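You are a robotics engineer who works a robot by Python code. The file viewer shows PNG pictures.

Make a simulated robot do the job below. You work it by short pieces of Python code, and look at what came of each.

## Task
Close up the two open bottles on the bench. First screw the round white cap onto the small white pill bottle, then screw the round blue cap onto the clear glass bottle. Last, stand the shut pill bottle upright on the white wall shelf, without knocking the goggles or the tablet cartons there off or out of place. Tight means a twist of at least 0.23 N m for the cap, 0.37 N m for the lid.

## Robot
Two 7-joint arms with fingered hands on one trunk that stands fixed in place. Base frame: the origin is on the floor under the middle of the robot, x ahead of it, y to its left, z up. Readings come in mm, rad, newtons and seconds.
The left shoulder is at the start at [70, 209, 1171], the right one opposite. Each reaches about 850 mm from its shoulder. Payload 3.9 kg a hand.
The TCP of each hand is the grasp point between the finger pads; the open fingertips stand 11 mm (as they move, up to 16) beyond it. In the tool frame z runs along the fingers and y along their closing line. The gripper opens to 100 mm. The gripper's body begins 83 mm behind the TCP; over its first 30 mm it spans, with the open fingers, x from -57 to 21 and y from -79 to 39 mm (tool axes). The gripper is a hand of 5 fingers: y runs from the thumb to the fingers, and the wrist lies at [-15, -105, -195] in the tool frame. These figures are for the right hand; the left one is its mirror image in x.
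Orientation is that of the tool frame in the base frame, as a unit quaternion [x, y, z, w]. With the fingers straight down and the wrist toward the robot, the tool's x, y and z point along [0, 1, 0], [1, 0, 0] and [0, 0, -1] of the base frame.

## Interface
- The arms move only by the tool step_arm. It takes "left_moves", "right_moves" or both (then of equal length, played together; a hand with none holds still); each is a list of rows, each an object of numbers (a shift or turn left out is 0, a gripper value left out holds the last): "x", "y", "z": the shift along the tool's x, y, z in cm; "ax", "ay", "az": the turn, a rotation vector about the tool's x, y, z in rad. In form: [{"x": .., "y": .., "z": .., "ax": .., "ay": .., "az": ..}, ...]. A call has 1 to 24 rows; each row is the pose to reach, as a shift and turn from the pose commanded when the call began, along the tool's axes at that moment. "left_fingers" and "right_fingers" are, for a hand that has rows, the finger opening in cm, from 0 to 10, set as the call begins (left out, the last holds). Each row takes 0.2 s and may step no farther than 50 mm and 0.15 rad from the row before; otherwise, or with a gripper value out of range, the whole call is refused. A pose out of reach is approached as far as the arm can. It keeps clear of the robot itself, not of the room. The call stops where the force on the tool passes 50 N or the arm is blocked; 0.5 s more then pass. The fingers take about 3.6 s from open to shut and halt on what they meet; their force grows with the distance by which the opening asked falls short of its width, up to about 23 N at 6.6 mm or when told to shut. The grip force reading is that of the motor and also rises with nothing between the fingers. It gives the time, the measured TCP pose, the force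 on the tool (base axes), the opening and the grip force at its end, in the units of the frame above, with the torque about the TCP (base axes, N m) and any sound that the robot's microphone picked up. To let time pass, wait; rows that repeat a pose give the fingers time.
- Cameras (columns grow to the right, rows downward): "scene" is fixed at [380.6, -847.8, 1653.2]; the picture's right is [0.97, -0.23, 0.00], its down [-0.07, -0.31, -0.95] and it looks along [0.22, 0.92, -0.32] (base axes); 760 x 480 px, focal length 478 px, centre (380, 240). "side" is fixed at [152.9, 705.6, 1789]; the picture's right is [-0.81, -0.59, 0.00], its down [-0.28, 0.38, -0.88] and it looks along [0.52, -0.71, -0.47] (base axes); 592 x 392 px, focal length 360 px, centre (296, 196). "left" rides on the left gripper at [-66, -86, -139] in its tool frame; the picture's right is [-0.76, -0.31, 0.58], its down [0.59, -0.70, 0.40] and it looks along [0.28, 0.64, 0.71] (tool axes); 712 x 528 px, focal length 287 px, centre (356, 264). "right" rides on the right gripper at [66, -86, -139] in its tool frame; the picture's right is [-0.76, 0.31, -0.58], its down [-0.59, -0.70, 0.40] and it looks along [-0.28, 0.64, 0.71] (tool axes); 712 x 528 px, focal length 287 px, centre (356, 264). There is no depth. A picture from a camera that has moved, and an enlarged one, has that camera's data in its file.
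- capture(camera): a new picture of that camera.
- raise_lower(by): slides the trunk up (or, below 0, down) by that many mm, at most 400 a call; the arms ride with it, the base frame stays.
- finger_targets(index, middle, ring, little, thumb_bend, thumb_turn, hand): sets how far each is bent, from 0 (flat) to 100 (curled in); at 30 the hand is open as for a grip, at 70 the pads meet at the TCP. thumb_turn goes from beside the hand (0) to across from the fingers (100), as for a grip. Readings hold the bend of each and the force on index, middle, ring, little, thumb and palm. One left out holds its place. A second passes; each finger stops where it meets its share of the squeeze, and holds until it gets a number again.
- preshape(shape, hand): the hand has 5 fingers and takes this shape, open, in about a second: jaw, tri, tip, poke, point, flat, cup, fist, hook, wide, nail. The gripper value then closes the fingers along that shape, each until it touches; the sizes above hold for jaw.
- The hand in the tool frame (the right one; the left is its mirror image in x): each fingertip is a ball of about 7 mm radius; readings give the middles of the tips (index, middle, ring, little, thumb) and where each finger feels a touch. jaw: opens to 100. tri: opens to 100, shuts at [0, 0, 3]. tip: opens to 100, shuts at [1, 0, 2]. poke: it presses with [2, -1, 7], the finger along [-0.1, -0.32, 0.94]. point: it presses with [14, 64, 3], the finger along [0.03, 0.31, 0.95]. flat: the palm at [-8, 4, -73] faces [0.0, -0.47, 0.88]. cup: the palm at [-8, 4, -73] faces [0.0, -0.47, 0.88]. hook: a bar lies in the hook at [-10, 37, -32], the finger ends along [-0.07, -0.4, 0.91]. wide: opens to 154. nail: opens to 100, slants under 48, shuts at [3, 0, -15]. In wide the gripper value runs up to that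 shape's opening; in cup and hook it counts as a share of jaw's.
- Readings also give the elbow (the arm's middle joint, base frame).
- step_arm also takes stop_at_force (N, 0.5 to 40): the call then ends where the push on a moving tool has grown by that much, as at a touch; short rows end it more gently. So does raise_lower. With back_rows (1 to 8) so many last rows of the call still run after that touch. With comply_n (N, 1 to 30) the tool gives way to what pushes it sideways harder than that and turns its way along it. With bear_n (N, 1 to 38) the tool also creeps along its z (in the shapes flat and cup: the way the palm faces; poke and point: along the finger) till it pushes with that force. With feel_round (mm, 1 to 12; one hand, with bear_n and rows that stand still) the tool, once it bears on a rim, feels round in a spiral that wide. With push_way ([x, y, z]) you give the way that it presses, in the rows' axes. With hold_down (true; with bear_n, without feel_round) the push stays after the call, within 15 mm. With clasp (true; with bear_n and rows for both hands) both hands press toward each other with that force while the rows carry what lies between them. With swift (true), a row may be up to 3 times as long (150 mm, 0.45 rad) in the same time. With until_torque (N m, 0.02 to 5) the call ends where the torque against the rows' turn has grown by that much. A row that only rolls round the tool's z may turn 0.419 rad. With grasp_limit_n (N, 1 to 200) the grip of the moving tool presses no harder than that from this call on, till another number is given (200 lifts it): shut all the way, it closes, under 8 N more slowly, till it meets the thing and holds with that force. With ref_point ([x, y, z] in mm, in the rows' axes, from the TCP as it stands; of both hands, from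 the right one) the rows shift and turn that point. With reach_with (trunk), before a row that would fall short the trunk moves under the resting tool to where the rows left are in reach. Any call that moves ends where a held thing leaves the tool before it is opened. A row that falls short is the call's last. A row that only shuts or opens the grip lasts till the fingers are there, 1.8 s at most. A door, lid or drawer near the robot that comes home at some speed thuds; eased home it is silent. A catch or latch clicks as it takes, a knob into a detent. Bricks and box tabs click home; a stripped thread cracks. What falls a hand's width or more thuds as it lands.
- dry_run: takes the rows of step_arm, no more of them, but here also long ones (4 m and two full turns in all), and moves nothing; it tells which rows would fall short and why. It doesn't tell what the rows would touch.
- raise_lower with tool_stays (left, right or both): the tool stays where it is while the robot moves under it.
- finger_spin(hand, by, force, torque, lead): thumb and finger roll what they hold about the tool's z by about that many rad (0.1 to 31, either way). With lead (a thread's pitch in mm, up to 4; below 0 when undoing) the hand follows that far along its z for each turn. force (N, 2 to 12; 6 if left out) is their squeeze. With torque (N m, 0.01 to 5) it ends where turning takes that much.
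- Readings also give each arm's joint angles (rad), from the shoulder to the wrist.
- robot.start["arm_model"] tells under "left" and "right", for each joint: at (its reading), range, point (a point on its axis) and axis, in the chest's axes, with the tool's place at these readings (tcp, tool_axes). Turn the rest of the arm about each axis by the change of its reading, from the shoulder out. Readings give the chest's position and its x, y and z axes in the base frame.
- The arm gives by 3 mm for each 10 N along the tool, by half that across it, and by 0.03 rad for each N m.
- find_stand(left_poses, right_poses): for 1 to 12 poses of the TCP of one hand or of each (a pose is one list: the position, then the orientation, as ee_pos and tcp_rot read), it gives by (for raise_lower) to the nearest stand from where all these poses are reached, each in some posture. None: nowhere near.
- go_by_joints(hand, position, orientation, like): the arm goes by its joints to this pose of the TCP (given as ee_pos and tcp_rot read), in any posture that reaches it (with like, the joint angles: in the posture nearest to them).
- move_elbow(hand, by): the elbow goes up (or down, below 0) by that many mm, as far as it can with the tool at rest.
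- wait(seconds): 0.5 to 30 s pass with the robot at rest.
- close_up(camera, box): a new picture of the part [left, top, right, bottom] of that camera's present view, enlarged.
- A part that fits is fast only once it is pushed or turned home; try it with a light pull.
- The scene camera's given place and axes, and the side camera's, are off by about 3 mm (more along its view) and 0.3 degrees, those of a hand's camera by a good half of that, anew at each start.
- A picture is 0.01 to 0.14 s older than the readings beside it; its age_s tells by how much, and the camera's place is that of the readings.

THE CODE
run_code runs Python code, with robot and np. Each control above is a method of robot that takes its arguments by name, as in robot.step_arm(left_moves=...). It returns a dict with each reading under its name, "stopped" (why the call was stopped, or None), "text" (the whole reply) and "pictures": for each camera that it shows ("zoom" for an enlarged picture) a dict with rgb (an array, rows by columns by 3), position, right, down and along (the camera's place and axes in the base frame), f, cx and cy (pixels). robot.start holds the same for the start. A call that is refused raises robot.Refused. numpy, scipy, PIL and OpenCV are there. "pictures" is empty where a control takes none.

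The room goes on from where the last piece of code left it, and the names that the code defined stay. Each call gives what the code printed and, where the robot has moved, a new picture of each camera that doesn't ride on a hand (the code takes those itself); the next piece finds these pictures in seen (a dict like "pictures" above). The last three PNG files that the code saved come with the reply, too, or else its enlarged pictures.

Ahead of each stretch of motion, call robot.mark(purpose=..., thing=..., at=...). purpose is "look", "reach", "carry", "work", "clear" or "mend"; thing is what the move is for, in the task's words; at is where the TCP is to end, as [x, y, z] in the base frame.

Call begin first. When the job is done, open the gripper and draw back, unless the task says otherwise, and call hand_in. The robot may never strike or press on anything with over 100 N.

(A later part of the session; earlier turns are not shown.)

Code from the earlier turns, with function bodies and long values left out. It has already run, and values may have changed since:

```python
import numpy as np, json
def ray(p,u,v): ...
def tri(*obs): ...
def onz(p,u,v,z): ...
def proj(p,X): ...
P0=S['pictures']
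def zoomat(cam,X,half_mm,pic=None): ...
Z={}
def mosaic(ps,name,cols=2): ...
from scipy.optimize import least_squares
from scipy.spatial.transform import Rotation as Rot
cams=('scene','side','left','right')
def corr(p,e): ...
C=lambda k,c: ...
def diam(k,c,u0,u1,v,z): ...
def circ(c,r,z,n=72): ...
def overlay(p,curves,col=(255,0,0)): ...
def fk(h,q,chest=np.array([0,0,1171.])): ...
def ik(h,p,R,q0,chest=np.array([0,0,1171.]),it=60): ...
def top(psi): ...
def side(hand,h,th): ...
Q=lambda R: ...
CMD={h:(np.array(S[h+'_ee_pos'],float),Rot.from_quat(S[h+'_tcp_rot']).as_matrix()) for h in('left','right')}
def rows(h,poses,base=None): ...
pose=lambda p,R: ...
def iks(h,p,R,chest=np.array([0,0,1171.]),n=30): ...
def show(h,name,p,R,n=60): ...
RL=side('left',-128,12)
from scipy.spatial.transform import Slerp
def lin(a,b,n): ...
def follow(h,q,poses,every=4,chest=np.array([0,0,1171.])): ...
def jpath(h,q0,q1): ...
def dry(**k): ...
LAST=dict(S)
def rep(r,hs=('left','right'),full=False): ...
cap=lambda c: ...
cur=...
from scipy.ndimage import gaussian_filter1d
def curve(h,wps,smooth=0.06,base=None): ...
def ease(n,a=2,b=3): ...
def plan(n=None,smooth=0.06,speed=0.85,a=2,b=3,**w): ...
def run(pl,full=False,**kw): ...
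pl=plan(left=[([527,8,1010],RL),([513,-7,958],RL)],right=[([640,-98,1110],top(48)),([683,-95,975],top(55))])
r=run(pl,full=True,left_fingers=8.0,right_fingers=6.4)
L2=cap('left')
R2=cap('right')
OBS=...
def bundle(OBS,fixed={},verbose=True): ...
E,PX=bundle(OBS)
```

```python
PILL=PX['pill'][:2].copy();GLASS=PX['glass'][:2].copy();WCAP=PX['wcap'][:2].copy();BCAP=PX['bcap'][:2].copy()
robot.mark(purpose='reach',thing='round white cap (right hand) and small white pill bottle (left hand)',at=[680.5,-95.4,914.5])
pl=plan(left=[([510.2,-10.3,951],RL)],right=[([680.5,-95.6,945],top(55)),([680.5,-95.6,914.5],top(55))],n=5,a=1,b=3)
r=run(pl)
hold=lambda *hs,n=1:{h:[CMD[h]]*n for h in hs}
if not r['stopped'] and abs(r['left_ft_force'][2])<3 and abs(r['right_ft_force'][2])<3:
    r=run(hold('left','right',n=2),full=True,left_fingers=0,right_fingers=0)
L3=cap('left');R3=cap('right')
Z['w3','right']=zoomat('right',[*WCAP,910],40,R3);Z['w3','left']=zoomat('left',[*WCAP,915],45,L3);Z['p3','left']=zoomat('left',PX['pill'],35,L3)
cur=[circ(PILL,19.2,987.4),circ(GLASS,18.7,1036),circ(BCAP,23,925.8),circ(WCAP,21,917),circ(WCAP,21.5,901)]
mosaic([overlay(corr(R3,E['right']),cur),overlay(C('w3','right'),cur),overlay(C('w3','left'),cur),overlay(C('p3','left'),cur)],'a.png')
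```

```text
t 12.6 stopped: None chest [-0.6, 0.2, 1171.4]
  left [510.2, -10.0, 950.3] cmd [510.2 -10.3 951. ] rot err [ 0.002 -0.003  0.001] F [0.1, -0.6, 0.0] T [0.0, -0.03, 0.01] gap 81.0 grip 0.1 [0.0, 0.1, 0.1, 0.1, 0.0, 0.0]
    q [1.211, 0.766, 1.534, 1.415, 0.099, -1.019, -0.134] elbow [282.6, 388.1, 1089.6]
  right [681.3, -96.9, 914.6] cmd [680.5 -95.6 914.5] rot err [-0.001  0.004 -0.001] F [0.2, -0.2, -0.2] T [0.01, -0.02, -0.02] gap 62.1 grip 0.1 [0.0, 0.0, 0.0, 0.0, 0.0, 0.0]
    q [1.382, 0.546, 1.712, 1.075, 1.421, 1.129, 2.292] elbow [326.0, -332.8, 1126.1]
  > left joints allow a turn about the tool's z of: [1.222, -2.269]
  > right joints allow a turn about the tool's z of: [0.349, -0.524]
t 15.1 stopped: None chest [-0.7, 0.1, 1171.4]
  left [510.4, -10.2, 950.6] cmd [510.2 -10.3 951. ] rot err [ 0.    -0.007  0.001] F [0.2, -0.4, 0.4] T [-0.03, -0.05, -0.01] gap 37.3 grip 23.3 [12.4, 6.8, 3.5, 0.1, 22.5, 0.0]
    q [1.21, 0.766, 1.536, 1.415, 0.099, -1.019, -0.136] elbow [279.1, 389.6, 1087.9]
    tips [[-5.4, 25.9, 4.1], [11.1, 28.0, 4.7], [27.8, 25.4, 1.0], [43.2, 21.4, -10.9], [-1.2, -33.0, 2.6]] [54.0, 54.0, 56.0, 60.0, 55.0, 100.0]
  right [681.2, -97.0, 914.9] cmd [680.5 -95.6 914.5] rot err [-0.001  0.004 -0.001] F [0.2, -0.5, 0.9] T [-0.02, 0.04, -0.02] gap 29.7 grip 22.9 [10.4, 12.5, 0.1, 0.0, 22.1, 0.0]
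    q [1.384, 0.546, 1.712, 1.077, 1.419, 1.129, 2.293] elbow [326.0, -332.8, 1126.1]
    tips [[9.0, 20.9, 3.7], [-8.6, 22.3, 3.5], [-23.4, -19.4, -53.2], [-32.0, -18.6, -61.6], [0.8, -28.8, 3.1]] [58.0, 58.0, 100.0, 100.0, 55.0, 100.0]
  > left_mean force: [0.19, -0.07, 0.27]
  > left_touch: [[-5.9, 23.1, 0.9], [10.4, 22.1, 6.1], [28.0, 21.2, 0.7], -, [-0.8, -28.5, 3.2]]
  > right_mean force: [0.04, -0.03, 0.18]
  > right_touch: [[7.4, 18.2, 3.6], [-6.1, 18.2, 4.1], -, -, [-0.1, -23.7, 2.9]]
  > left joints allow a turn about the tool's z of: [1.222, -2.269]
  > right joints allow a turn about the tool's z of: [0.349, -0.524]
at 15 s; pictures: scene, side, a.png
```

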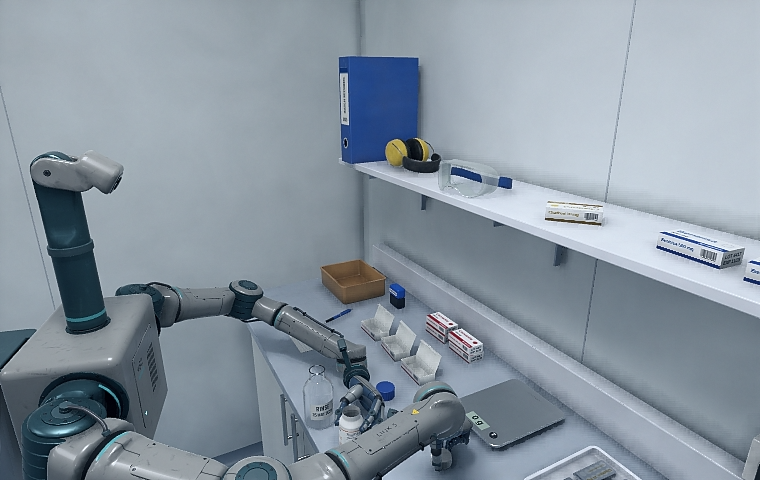

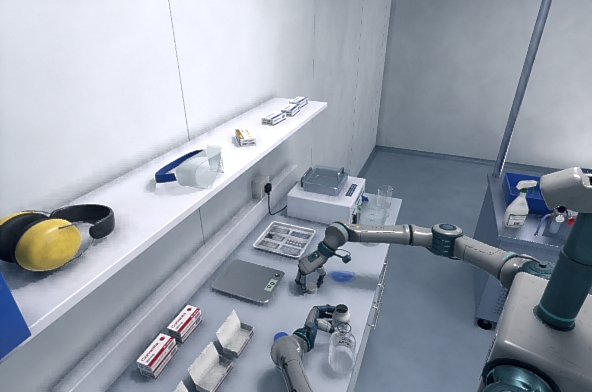

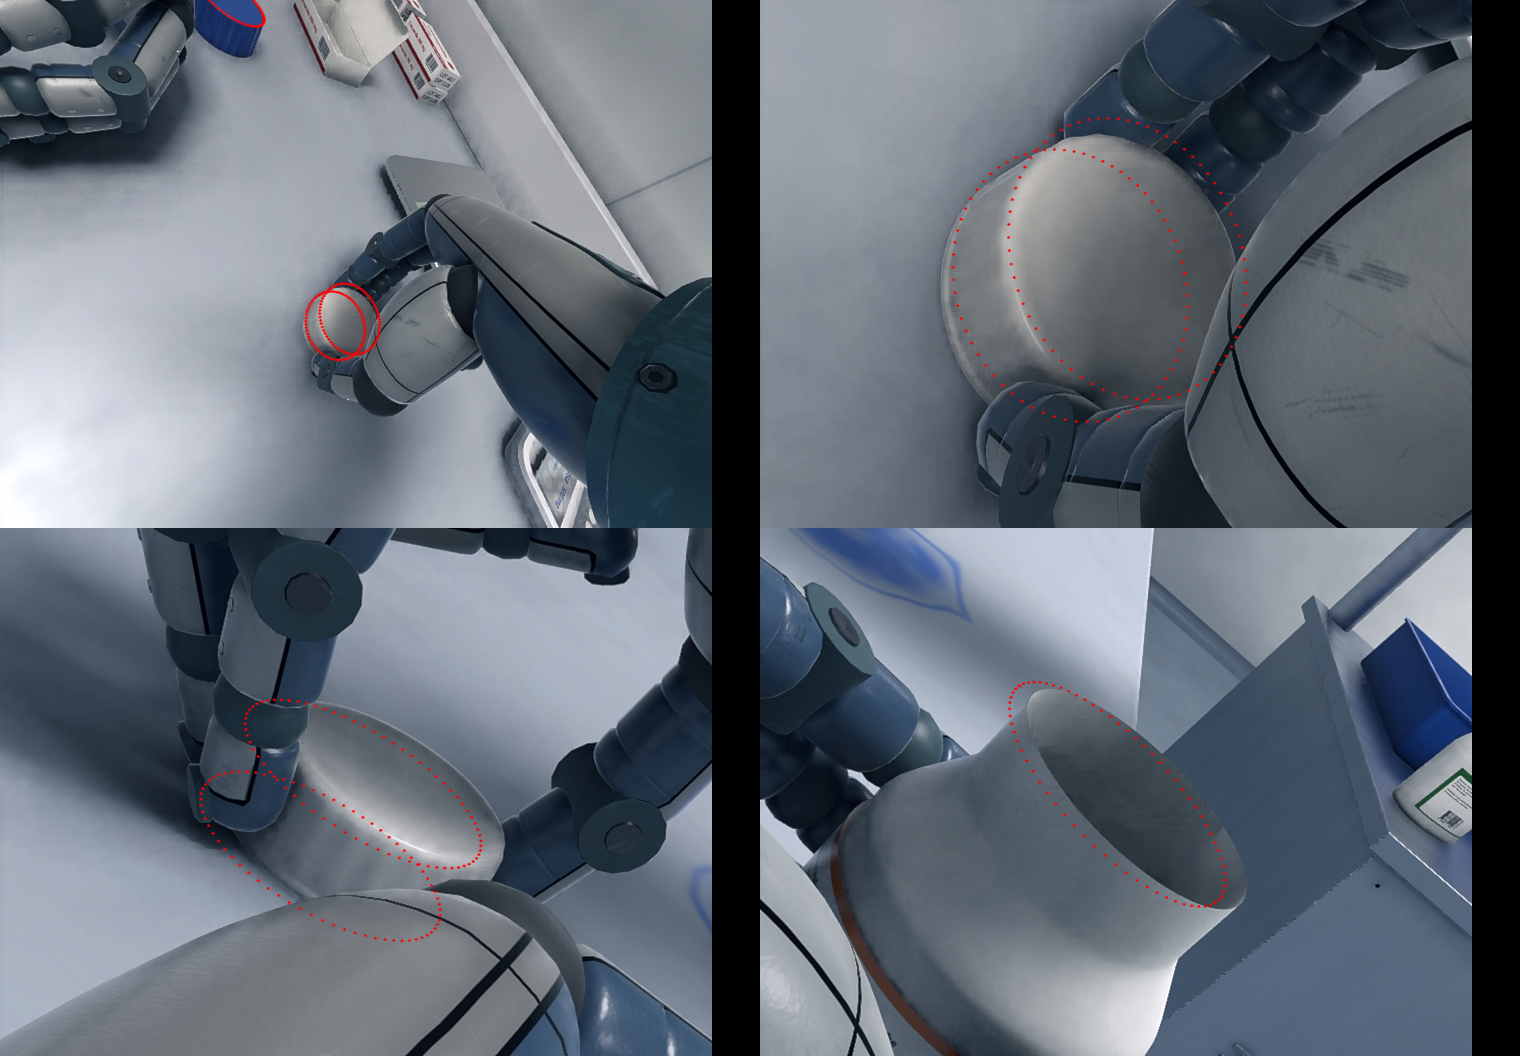

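```python
def fitcircle(p,uvs,z=None,r=None,c0=None):
    def res(x):
        zz=x[3] if z is None else z;rr=x[2] if r is None else r
        out=[]
        for u,v in uvs:
            cc=proj(p,circ(x[:2],rr,zz,1440));out.append(np.min(np.linalg.norm(cc-[u,v],axis=1)))
        return np.array(out)
    s=least_squares(res,c0,diff_step=1e-4);return s.x.round(2),np.sqrt(np.mean(s.fun**2)).round(2)
print('rim now',onz(C('p3','left'),1136+3-760,798-3-528,987.4))
PILL=np.array([508.4,-8.0]);OFFW=np.array([0.5,-2.2,0])
def over(c,z,psi,off): 
    R=top(psi);return (np.array([c[0],c[1],z])-R@off,R)
pl=plan(right=[([672,-92,975],top(58)),([600,-58,1028],top(95)),over(PILL,1024,148,OFFW),over(PILL,1009,155,OFFW)])
print(len(pl['right']))
r=dry(right=pl['right'][1::2]+[over(PILL,990,a,OFFW) for a in (155,120,90,60,30,15,5)])
robot.mark(purpose='carry',thing='round white cap',at=[float(v) for v in over(PILL,994,155,OFFW)[0]])
r=run(pl,full=True)
L4=cap('left');R4=cap('right')
Z['p4','right']=zoomat('right',[*PILL,985],45,R4);Z['p4','left']=zoomat('left',[*PILL,992],38,L4);Z['p4','scene']=zoomat('scene',[*PILL,960],60)
capc=np.array(r['right_ee_pos'])+top(155)@OFFW
cur=[circ(PILL,19.2,987.4),circ(capc,21.5,capc[2]-13.9),circ(PILL,26.5,955),circ(PILL,26.5,904)]
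mosaic([overlay(corr(R4,E['right']),cur),overlay(C('p4','right'),cur),overlay(C('p4','left'),cur),overlay(C('p4','scene'),cur)],'a.png')
```

```text
rim now [508.1 -13.  987.4]
18
every row is in reach
t 19.1 stopped: None chest [-0.8, 0.2, 1171.4]
  left [510.1, -10.2, 950.3] cmd [510.2 -10.3 951. ] rot err [ 0.002 -0.004  0.   ] F [-0.1, 0.4, 0.9] T [-0.04, -0.02, 0.0] gap 37.0 grip 22.5 [12.1, 7.7, 4.0, 0.1, 23.6, 0.0]
    q [1.211, 0.766, 1.534, 1.415, 0.098, -1.018, -0.134] elbow [281.7, 387.8, 1090.7]
    tips [[-7.1, 25.6, 2.9], [11.1, 28.0, 4.7], [26.4, 26.2, 0.7], [43.2, 21.4, -10.9], [-0.3, -32.5, 3.1]] [54.0, 54.0, 55.0, 60.0, 55.0, 100.0]
  right [506.7, -4.8, 1009.8] cmd [ 506.6   -6.6 1009. ] rot err [ 0.001 -0.002  0.002] F [-0.9, -0.5, 3.0] T [0.04, 0.03, 0.0] gap 30.0 grip 23.1 [11.9, 12.6, 0.0, 0.0, 23.2, 0.0]
    q [1.703, 0.274, 1.449, 1.084, 1.569, 2.19, 0.517] elbow [356.3, -256.8, 1204.7]
    tips [[9.0, 20.9, 3.7], [-8.1, 20.8, 4.4], [-23.3, -19.5, -55.3], [-32.2, -17.3, -62.7], [1.0, -28.5, 2.9]] [59.0, 58.0, 100.0, 100.0, 55.0, 100.0]
  > left_touch: [[-6.2, 21.8, 1.1], [9.4, 21.6, 5.1], [26.6, 20.4, 1.4], -, [0.2, -27.7, 3.4]]
  > right_touch: [[7.3, 17.5, 3.8], [-6.7, 18.6, 4.1], -, -, [1.3, -24.4, 2.8]]
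  > right joints allow a turn about the tool's z of: [1.745, -4.363]
at 19 s; pictures: scene, side, a.png
```

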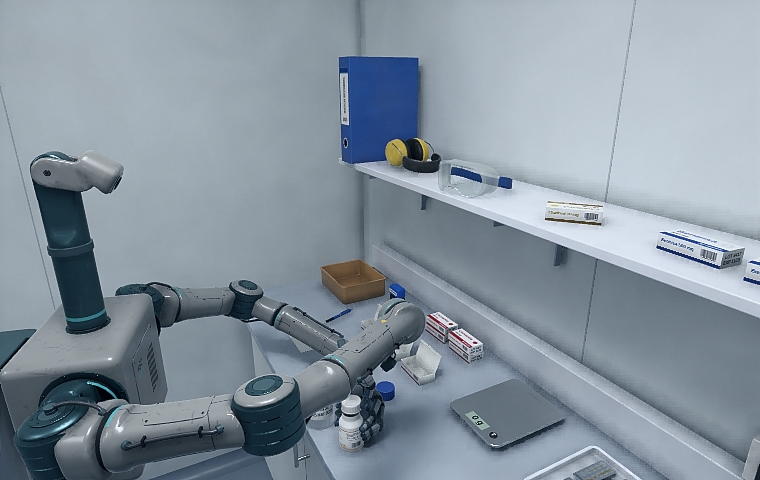

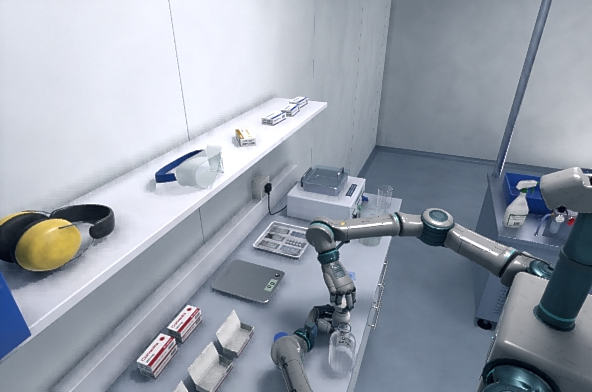

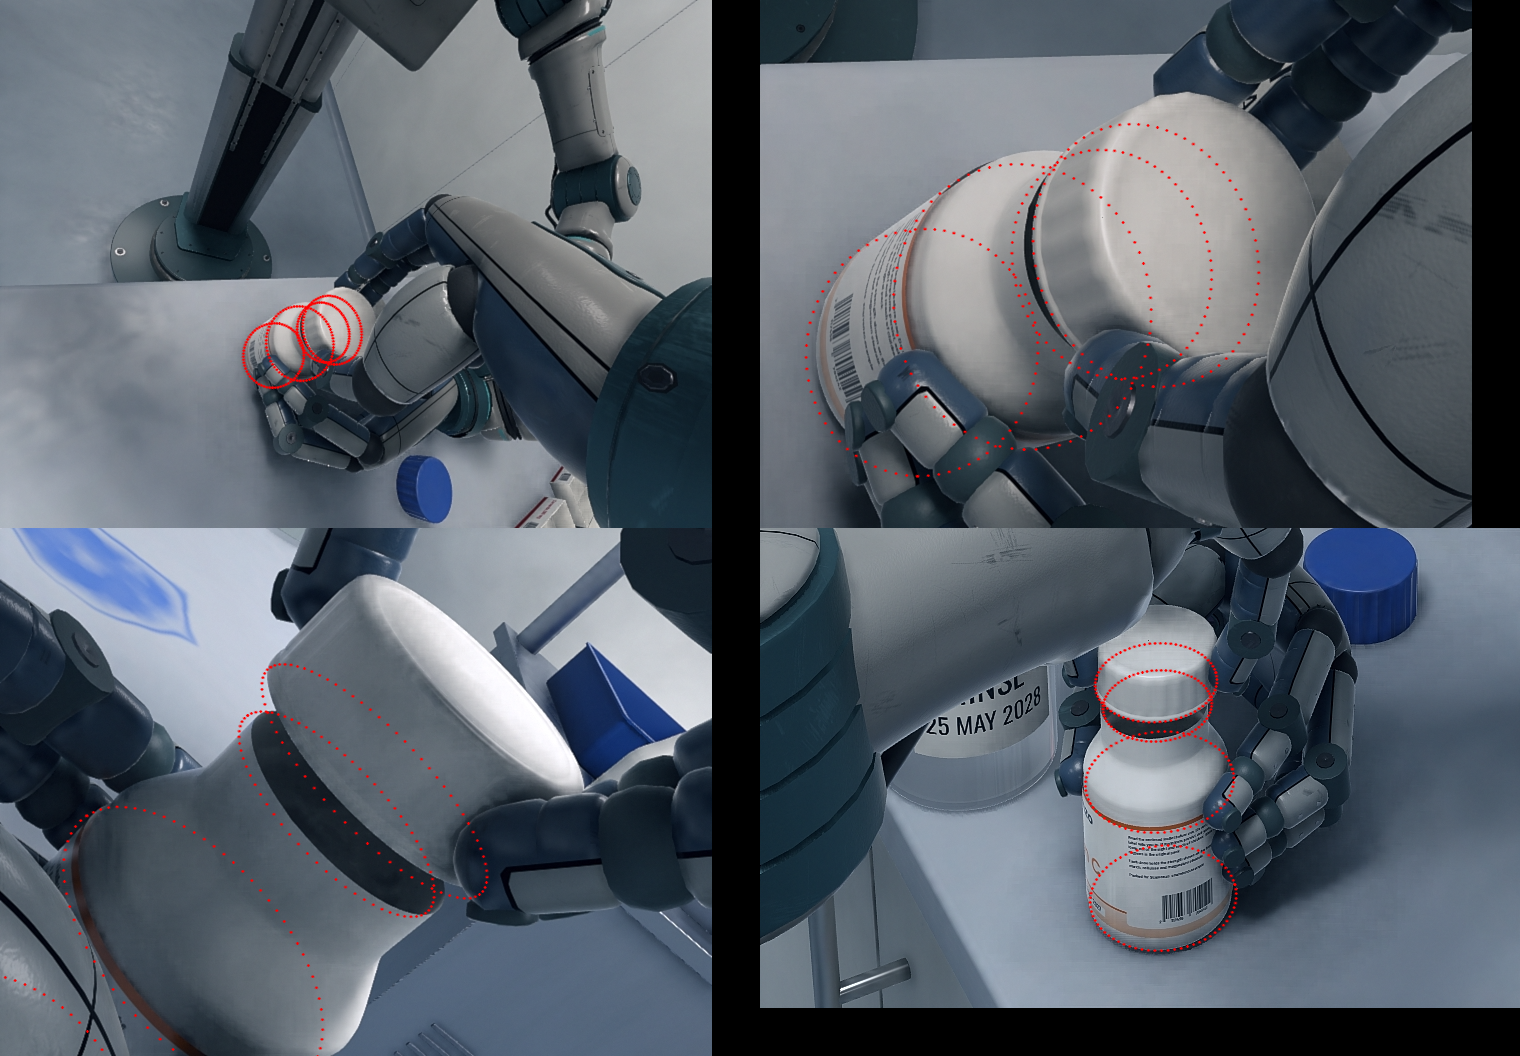

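```python
Z['p4','side']=zoomat('side',[*PILL,975],40)
def zoombox(cam,X,half_mm,pic):
    u,v=proj(pic,X);d=(np.array(X)-pic['position'])@pic['along'];h=half_mm*pic['f']/d;H,W=pic['rgb'].shape[:2];w=h*W/H
    return robot.close_up(camera=cam,box=[int(u-w),int(v-h),int(u+w),int(v+h)])['pictures']['zoom']
Z['p5','scene']=zoombox('scene',[*PILL,980],40,P0['scene'])
mosaic([Z['p4','left'],Z['p4','right'],Z['p5','scene'],Z['p4','side']],'a.png')
```

```text
at 19 s; pictures: a.png
```

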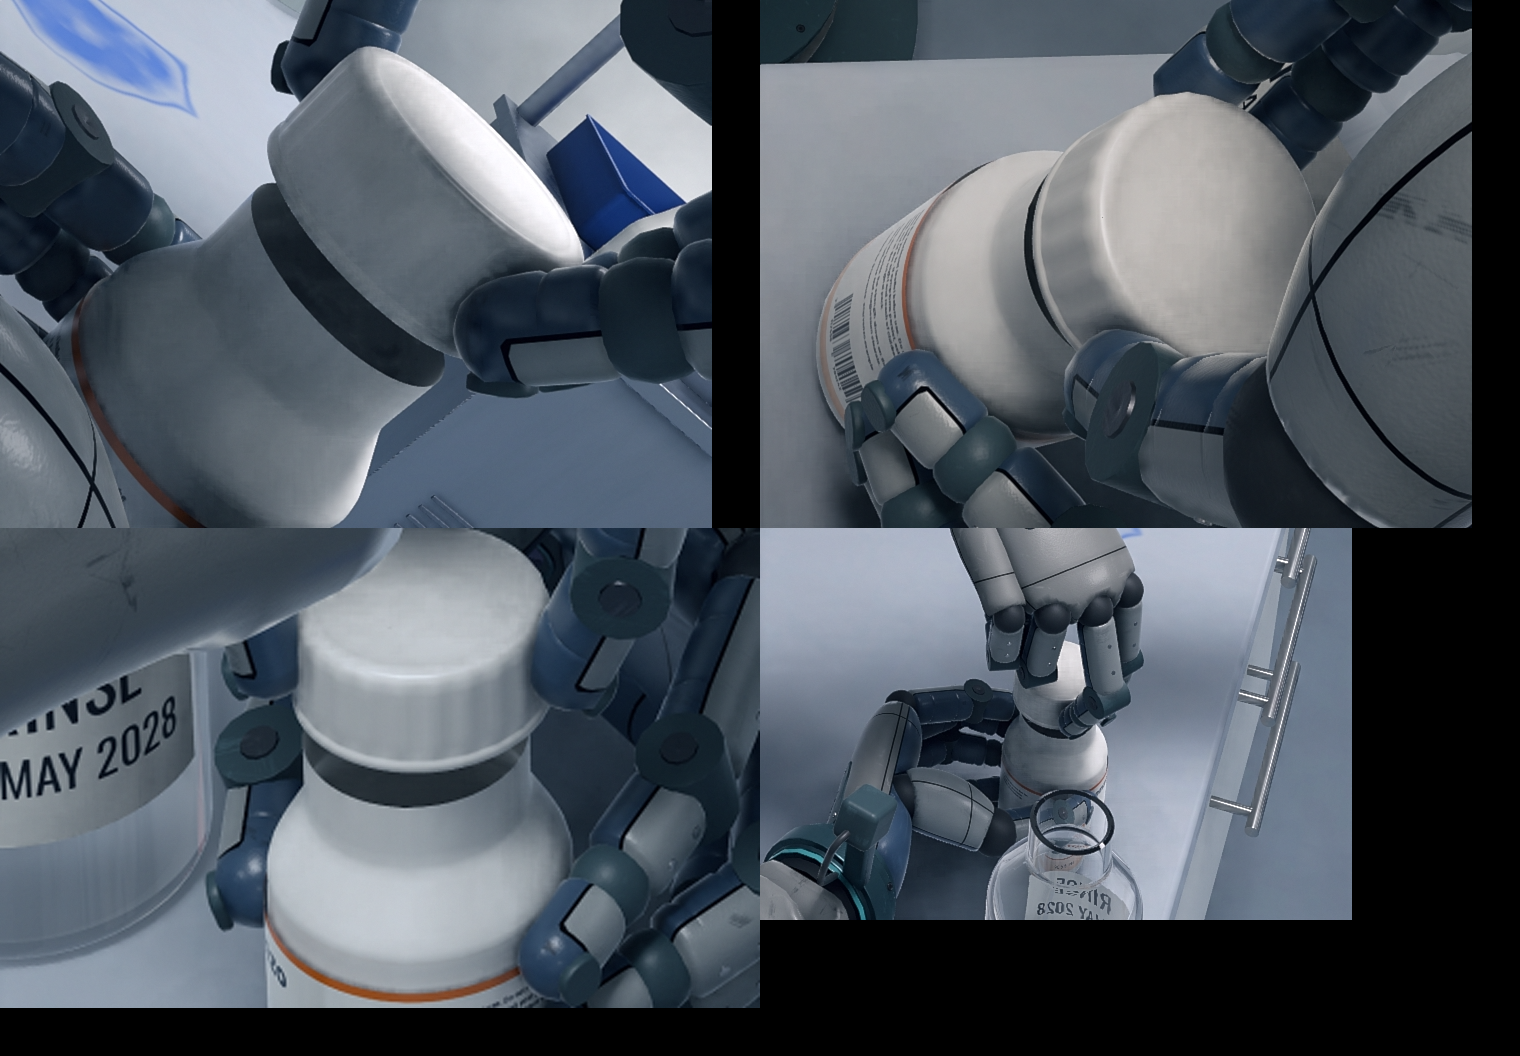

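```python
def sdist(cc,pt):
    d=cc-pt;i=np.argmin((d[:-1]**2).sum(1));t=cc[i+1]-cc[i];t/=np.linalg.norm(t);return d[i,0]*t[1]-d[i,1]*t[0]
def fit2(views,x0):
    # views: (pic, neck pts, cap pts); x0: neck x,y,z,r, cap x,y,z,r
    x0=np.array(x0,float)
    def res(x):
        out=list(x[8:]/1.0)+[(x[3]-x0[3])/.5,(x[7]-x0[7])/.5]
        for i,(p,a,b) in enumerate(views):
            q=dict(p);q['position']=p['position']+x[8+3*i:11+3*i]
            for pts,y in ((a,x[:4]),(b,x[4:8])):
                cc=proj(q,circ(y[:2],y[3],y[2],721));out+=[sdist(cc,np.array(t,float))/1.2 for t in pts]
        return np.array(out)
    s=least_squares(res,np.r_[x0,np.zeros(3*len(views))]);x=s.x
    cov=np.linalg.inv(s.jac.T@s.jac);Dm=np.zeros((3,len(x)));Dm[:,:3]=np.eye(3);Dm[:,4:7]=-np.eye(3)
    print('neck',x[:4].round(2),'cap',x[4:8].round(2),'neck-cap',(x[:3]-x[4:7]).round(2),'+-',np.sqrt(np.diag(Dm@cov@Dm.T)).round(2),'rms',np.sqrt(np.mean(s.fun**2)).round(2),x[8:].round(1));return x
sh=lambda l,du,dv:[(u-du,v-dv) for u,v in l]
x=fit2([(C('p4','left'),[(252,203),(256,188),(268,183),(262,243),(287,286),(325,328),(370,365),(405,383),(425,387),(440,378),(444,362)],[(268,152),(273,180),(290,214),(320,256),(360,296),(400,326),(440,350),(274,132)]),
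(C('p4','right'),sh([(1046,176),(1031,205),(1024,240),(1029,280),(1045,316),(1065,342)],760,0),sh([(1046,176),(1036,205),(1033,240),(1040,283),(1056,320),(1072,342),(1062,153)],760,0)),
(C('p5','scene'),sh([(303,735),(312,763),(345,792),(380,804),(410,807),(450,803),(490,789),(520,760),(528,735)],0,528),sh([(294,695),(303,722),(335,752),(380,769),(415,772),(460,767),(500,752),(535,725),(548,705)],0,528))],[508,-9,987.4,19.2,508.5,-8,996,21.7])
```

```text
neck [507.48  -7.81 988.84  18.95] cap [508.86  -7.28 996.88  21.54] neck-cap [-1.38 -0.53 -8.04] +- [0.1  0.13 0.11] rms 0.86 [ 0.   0.4  0.2  0.1 -0.6 -0.4 -0.1  0.2  0.3]
at 19 s; pictures: none, as the robot has not moved
```

```python
PC=PILL+[-1.4,-0.5]
zs=[1006,1003,1001,999.5,998,996.8,995.6,994.4,993.2,992,990.8,989.6,988.4,987.2,986]
r=run({'right':[over(PC,z,155,OFFW) for z in zs]},full=True,stop_at_force=3.0)
def look(c,z,name='a.png'):
    L=cap('left');R_=cap('right')
    v=[zoomat('left',[*c,z],38,L),zoomat('right',[*c,z-5],45,R_),zoombox('scene',[*c,z-12],45,P0['scene']),zoomat('side',[*c,z-15],40)]
    mosaic(v,name);return v
V=look(PILL,992)
```

```text
t 21.1 stopped: stopped in row 7 (right hand): the force on the tool changed by as much as was asked; the commanded pose now lies on the row's line, as far along as the tool got chest [-0.7, 0.2, 1171.3]
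  left [509.5, -11.4, 950.8] cmd [510.2 -10.3 951. ] rot err [ 0.    -0.007  0.001] F [-0.2, -0.9, 0.5] T [-0.04, -0.09, 0.0] gap 37.0 grip 23.4 [12.5, 7.6, 3.6, 0.0, 23.0, 0.0]
    q [1.21, 0.766, 1.536, 1.419, 0.098, -1.016, -0.138] elbow [280.7, 386.2, 1087.9]
    tips [[-5.6, 25.7, 3.7], [11.1, 28.0, 4.7], [26.4, 26.2, 0.7], [43.2, 21.4, -10.9], [-0.3, -32.5, 3.1]] [54.0, 54.0, 55.0, 60.0, 55.0, 100.0]
  right [504.6, -7.3, 998.5] cmd [504.6  -7.3 998.5] rot err [0. 0. 0.] F [1.1, 0.6, 1.9] T [0.04, 0.0, 0.03] gap 30.0 grip 23.3 [11.6, 13.1, 0.1, 0.1, 23.4, 0.0]
    q [1.682, 0.286, 1.45, 1.105, 1.571, 2.162, 0.536] elbow [353.3, -260.8, 1201.8]
    tips [[8.4, 21.0, 4.1], [-8.1, 20.8, 4.4], [-23.3, -19.5, -55.3], [-32.2, -17.3, -62.7], [1.0, -28.5, 2.9]] [59.0, 59.0, 100.0, 100.0, 55.0, 100.0]
  > left_touch: [[-5.0, 22.2, 0.5], [10.9, 22.9, 4.5], [26.2, 21.5, 1.4], -, [-0.4, -27.2, 2.6]]
  > right_touch: [[7.5, 16.4, 3.7], [-7.7, 17.8, 3.6], -, -, [1.2, -24.0, 2.9]]
  > right joints allow a turn about the tool's z of: [1.745, -4.363]
  > stopped in row 7 (right hand): the force on the tool changed by as much as was asked; the commanded pose now lies on the row's line, as far along as the tool got
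at 21 s; pictures: scene, side, a.png
```

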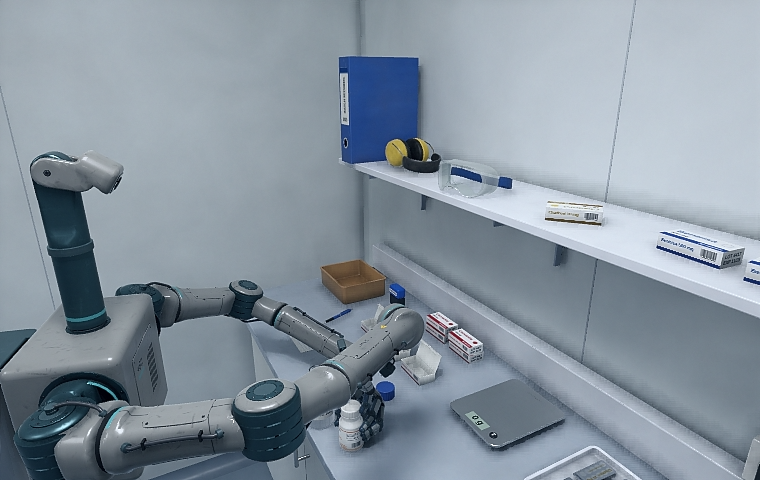

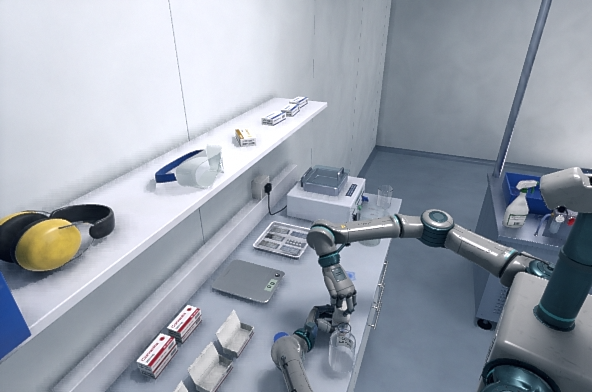

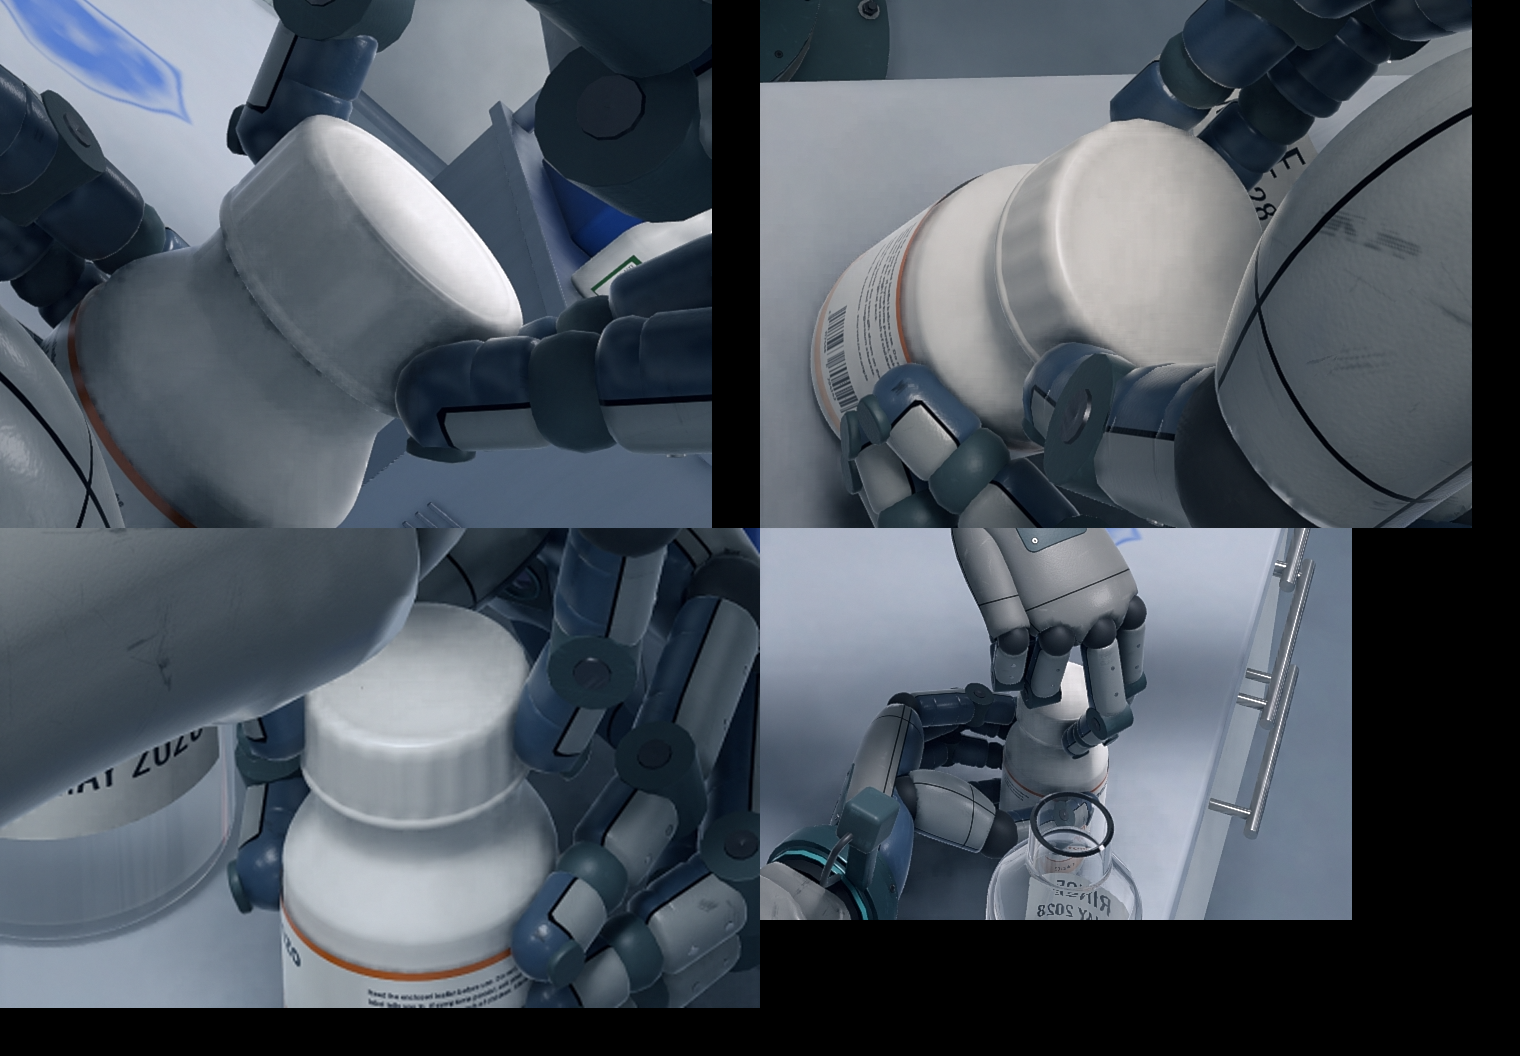

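```python
CMD['right']=over(PC,998.2,155,OFFW)
robot.mark(purpose='work',thing='round white cap',at=[float(v) for v in over(PC,992,15,OFFW)[0]])
r=run(hold('right',n=3),full=True,bear_n=5.0)
V=look(PILL,992)
```

```text
t 22.0 stopped: None chest [-0.9, 0.2, 1171.4]
  left [509.0, -11.4, 950.8] cmd [510.2 -10.3 951. ] rot err [ 0.    -0.007  0.001] F [-1.5, 0.7, 0.1] T [-0.03, -0.12, -0.03] gap 36.9 grip 22.7 [11.7, 7.2, 3.3, 0.1, 23.5, 0.0]
    q [1.21, 0.768, 1.536, 1.419, 0.098, -1.016, -0.14] elbow [280.7, 386.2, 1087.9]
    tips [[-5.6, 25.7, 3.7], [11.1, 28.0, 4.7], [26.4, 26.2, 0.7], [43.2, 21.4, -10.9], [-0.3, -32.5, 3.1]] [54.0, 54.0, 55.0, 60.0, 55.0, 100.0]
  right [503.9, -6.2, 997.5] cmd [505.2  -7.1 998.2] rot err [-0.002 -0.001  0.002] F [1.5, 1.6, 3.6] T [0.01, 0.02, 0.01] gap 30.2 grip 23.1 [11.0, 13.1, 0.0, 0.0, 24.2, 0.0]
    q [1.681, 0.288, 1.452, 1.112, 1.571, 2.157, 0.541] elbow [353.3, -260.8, 1201.8]
    tips [[8.4, 21.0, 4.1], [-8.8, 20.3, 4.6], [-23.3, -19.5, -55.3], [-32.2, -17.3, -62.7], [1.0, -28.5, 2.9]] [59.0, 59.0, 100.0, 100.0, 55.0, 100.0]
  > left_mean force: [-1.4, -0.14, 0.06]
  > left_touch: [[-5.5, 22.1, 0.8], [11.1, 21.9, 4.9], [26.4, 21.0, 0.9], -, [0.1, -27.8, 3.1]]
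  > right_mean force: [1.66, 0.43, 2.96]
  > right_touch: [[6.5, 17.2, 3.5], [-7.0, 16.3, 3.1], -, -, [1.1, -24.1, 3.0]]
  > right joints allow a turn about the tool's z of: [1.745, -4.363]
at 22 s; pictures: scene, side, a.png
```

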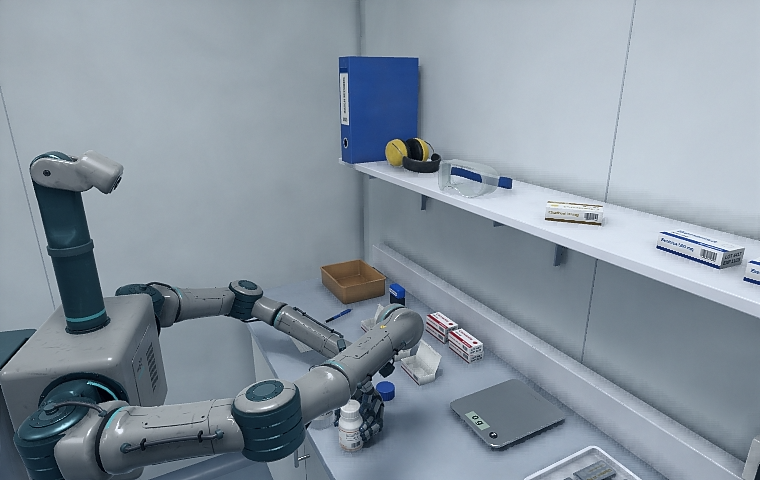

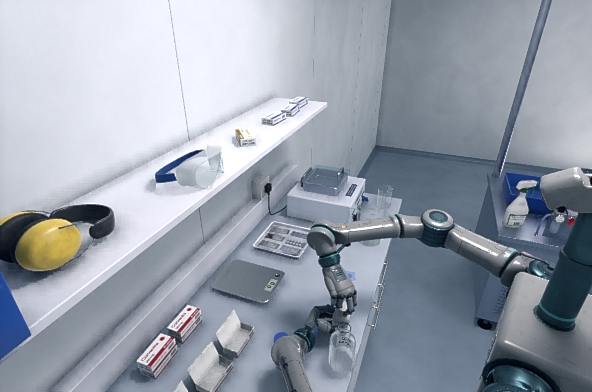

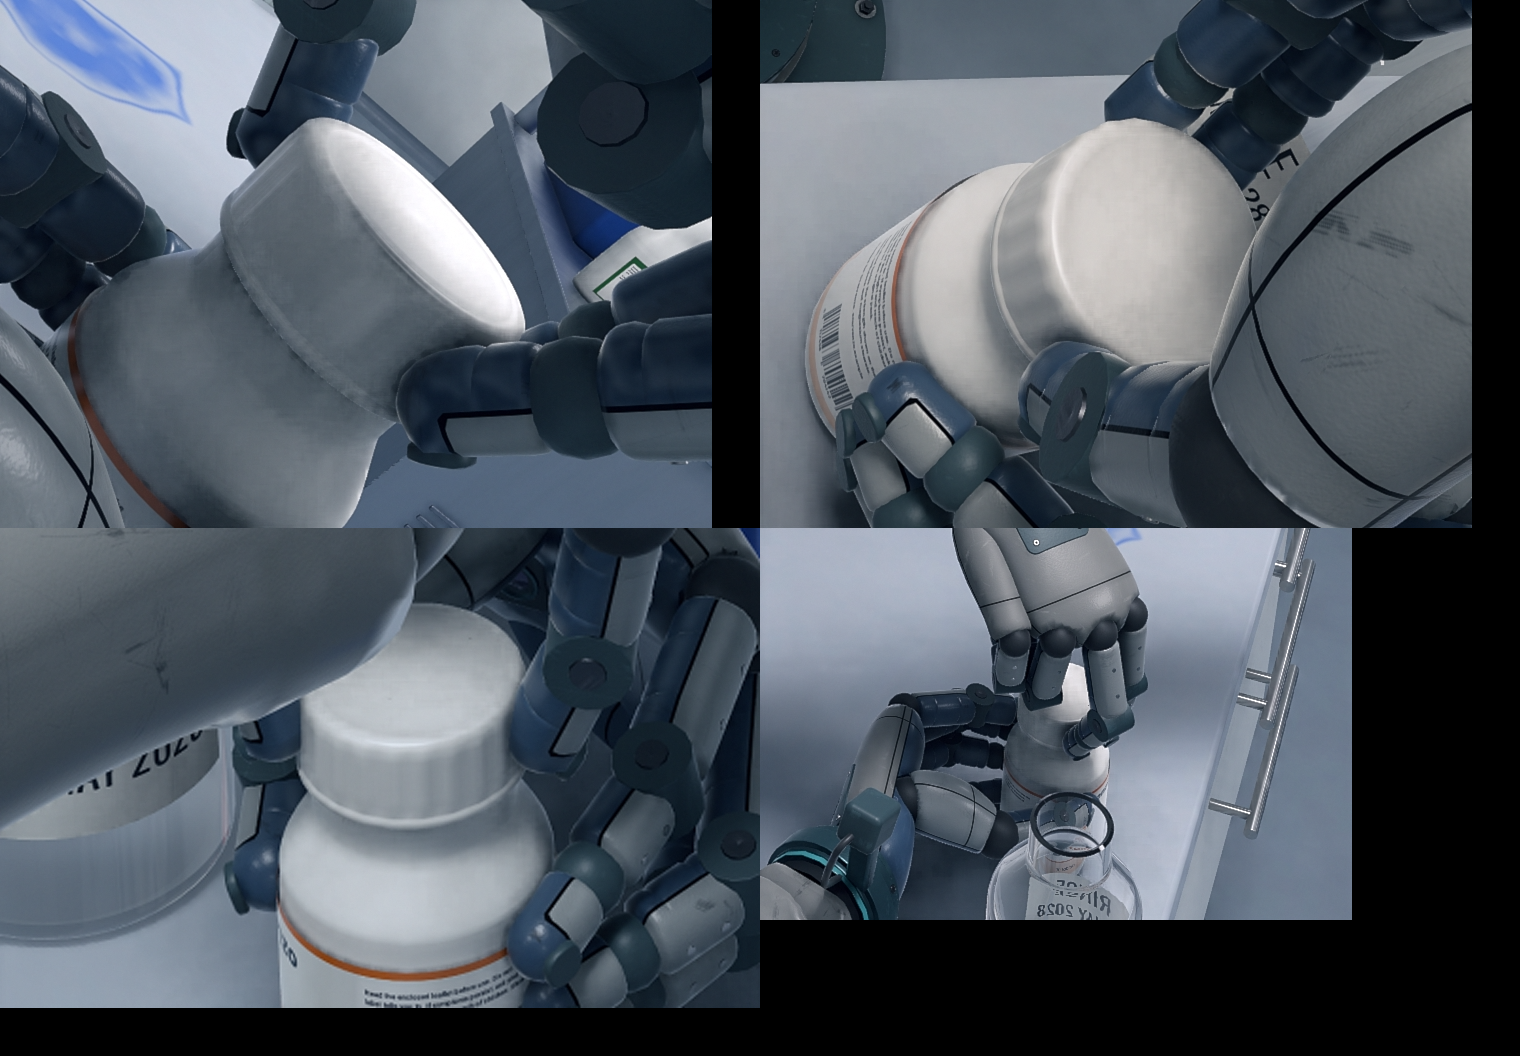

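```python
q0=LAST['right_joint angles']
print('cw');q=follow('right',q0,[over(PC,997,a,OFFW) for a in range(150,-1,-5)],3)
print('ccw');q=follow('right',q0,[over(PC,997,a,OFFW) for a in range(160,250,5)],3)
dry(right=[over(PC,997,a,OFFW) for a in np.linspace(155,15,19)[1:]])
```

```text
cw
2 [506.  -7. 997.] [1.62 0.39 1.56 1.23 1.61 1.97 0.91] [ 347. -292. 1184.] [ 596.  -63. 1192.] 
5 [506.  -6. 997.] [1.56 0.5  1.64 1.36 1.63 1.77 1.26] [ 337. -320. 1171.] [ 579.  -84. 1192.] 
8 [507.  -6. 997.] [1.52 0.59 1.7  1.5  1.61 1.59 1.61] [ 326. -345. 1162.] [ 557. -100. 1192.] 
11 [507.  -6. 997.] [1.49 0.67 1.73 1.63 1.54 1.41 1.97] [ 313. -366. 1157.] [ 531. -110. 1192.] 
14 [508.  -6. 997.] [1.49 0.74 1.73 1.76 1.43 1.28 2.35] [ 302. -381. 1156.] [ 504. -113. 1192.] 
17 [508.  -7. 997.] [1.5  0.78 1.71 1.87 1.25 1.2  2.75] [ 295. -391. 1159.] [ 478. -108. 1192.] 
20 [509.  -7. 997.] [1.16 0.71 2.08 1.96 0.76 1.51 2.97] [ 292. -377. 1091.] [ 453.  -97. 1192.] 
23 [509.  -8. 997.] [0.86 0.5  2.38 2.02 0.2  1.92 2.95] [ 284. -329. 1017.] [ 432.  -80. 1192.] 
26 [509.  -8. 997.] [ 0.76  0.34  2.46  2.05 -0.25  2.2   2.94] [ 278. -288.  986.] [ 416.  -58. 1192.] 
29 [509.  -9. 997.] [ 0.77  0.28  2.41  2.04 -0.58  2.43  2.99] [ 282. -269.  983.] [ 406.  -33. 1192.] 
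ccw
2 [505.  -8. 997.] [1.75 0.18 1.32 1.01 1.51 2.33 0.16] [ 356. -231. 1214.] [ 611.  -11. 1192.] 
5 [505.  -8. 997.] [ 1.81  0.08  1.18  0.95  1.45  2.47 -0.21] [ 354. -204. 1229.] [ 608.   16. 1192.] 
8 [505.  -9. 997.] [ 1.87 -0.    1.06  0.94  1.39  2.55 -0.54] [ 349. -181. 1243.] [ 598.   41. 1192.] 
11 [505.  -9. 997.] [ 1.93 -0.06  0.99  0.97  1.35  2.55 -0.79] [ 344. -167. 1257.] [ 582.   63. 1192.] 
14 [505. -10. 997.] [ 1.98 -0.08  0.96  1.06  1.3   2.5  -0.96] [ 338. -162. 1269.] [ 561.   80. 1192.] 
17 [506. -10. 997.] [ 2.03 -0.07  0.96  1.17  1.26  2.41 -1.08] [ 334. -164. 1282.] [ 536.   91. 1192.] 
every row is in reach
at 22 s; pictures: scene, side
```

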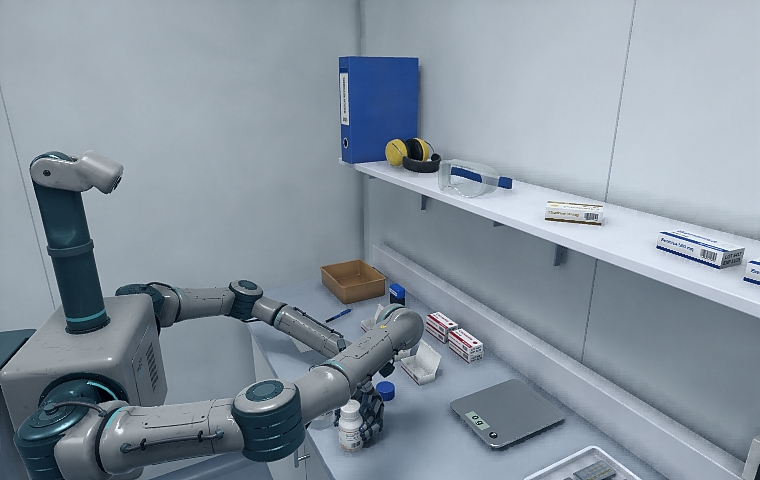

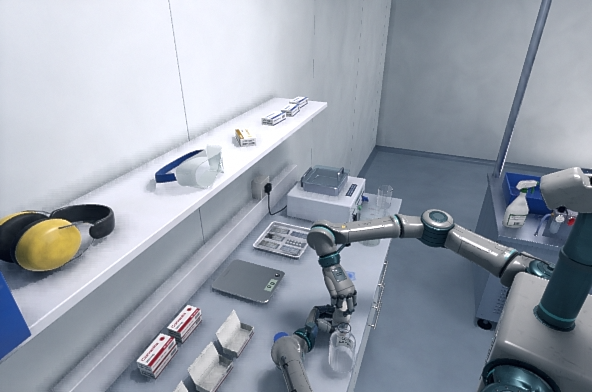

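```python
def psi_of(r):
    R=Rot.from_quat(r['right_tcp_rot']).as_matrix();return np.degrees(np.arctan2(R[1,1],R[0,1]))%360
def turn(deg,off,step=0.13,dx=(0,0),**kw):
    a=np.radians(deg);n=int(np.ceil(abs(a)/step));R0=CMD['right'][1];d=R0.T@np.array([dx[0],dx[1],dx[2] if len(dx)>2 else 0])/10
    mv=[{'az':float(a*(i+1)/n),**({'x':float(d[0]),'y':float(d[1]),'z':float(d[2])} if np.any(d) else {})} for i in range(n)]
    r=robot.step_arm(right_moves=mv,ref_point=list(map(float,off)),**kw)
    R=Rot.from_quat(r['right_tcp_rot']).as_matrix()
    CMD['right']=(np.array(r['right_ee_pos']),top(psi_of(r)));rep(r,full=True)
    print('psi',psi_of(r).round(1),'cap centre',(np.array(r['right_ee_pos'])+R@off).round(1));return r
r=turn(92,OFFW,bear_n=4.0,until_torque=0.2)
V=look(PILL,992)
```

```text
t 25.1 stopped: None chest [-0.9, 0.1, 1171.4]
  left [509.4, -10.9, 952.7] cmd [510.2 -10.3 951. ] rot err [ 0.001 -0.004 -0.001] F [-1.3, -2.6, -0.3] T [-0.05, -0.08, -0.02] gap 36.6 grip 23.2 [12.8, 7.4, 3.3, 0.0, 22.9, 0.0]
    q [1.21, 0.766, 1.536, 1.419, 0.098, -1.016, -0.138] elbow [280.7, 386.2, 1087.9]
    tips [[-5.6, 25.7, 3.7], [11.1, 28.0, 4.7], [26.4, 26.2, 0.7], [43.2, 21.4, -10.9], [-0.3, -32.5, 3.1]] [54.0, 54.0, 55.0, 60.0, 55.0, 100.0]
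  right [508.3, -5.6, 997.1] cmd [508.3  -5.6 997.1] rot err [-0.001 -0.004 -0.   ] F [2.3, 2.7, 3.4] T [0.09, -0.06, 0.06] gap 30.9 grip 23.6 [11.9, 13.0, 0.1, 0.0, 22.1, 0.0]
    q [1.518, 0.789, 1.686, 1.892, 1.234, 1.183, 2.815] elbow [296.4, -393.3, 1162.3]
    tips [[8.4, 21.0, 4.1], [-10.0, 21.1, 4.6], [-23.3, -19.5, -55.3], [-32.2, -17.3, -62.7], [0.7, -27.8, 2.9]] [59.0, 59.0, 100.0, 100.0, 55.0, 100.0]
  > left_touch: [[-4.6, 23.8, 1.1], [11.3, 22.5, 5.2], [27.2, 20.6, 0.8], -, [-0.1, -28.5, 3.5]]
  > right_touch: [[6.5, 16.8, 4.0], [-7.5, 18.0, 3.8], -, -, [-0.3, -23.5, 3.2]]
  > right joints allow a turn about the tool's z of: [0.175, -5.934]
psi 63.1 cap centre [506.9  -7.3 997.1]
at 25 s; pictures: scene, side, a.png
```

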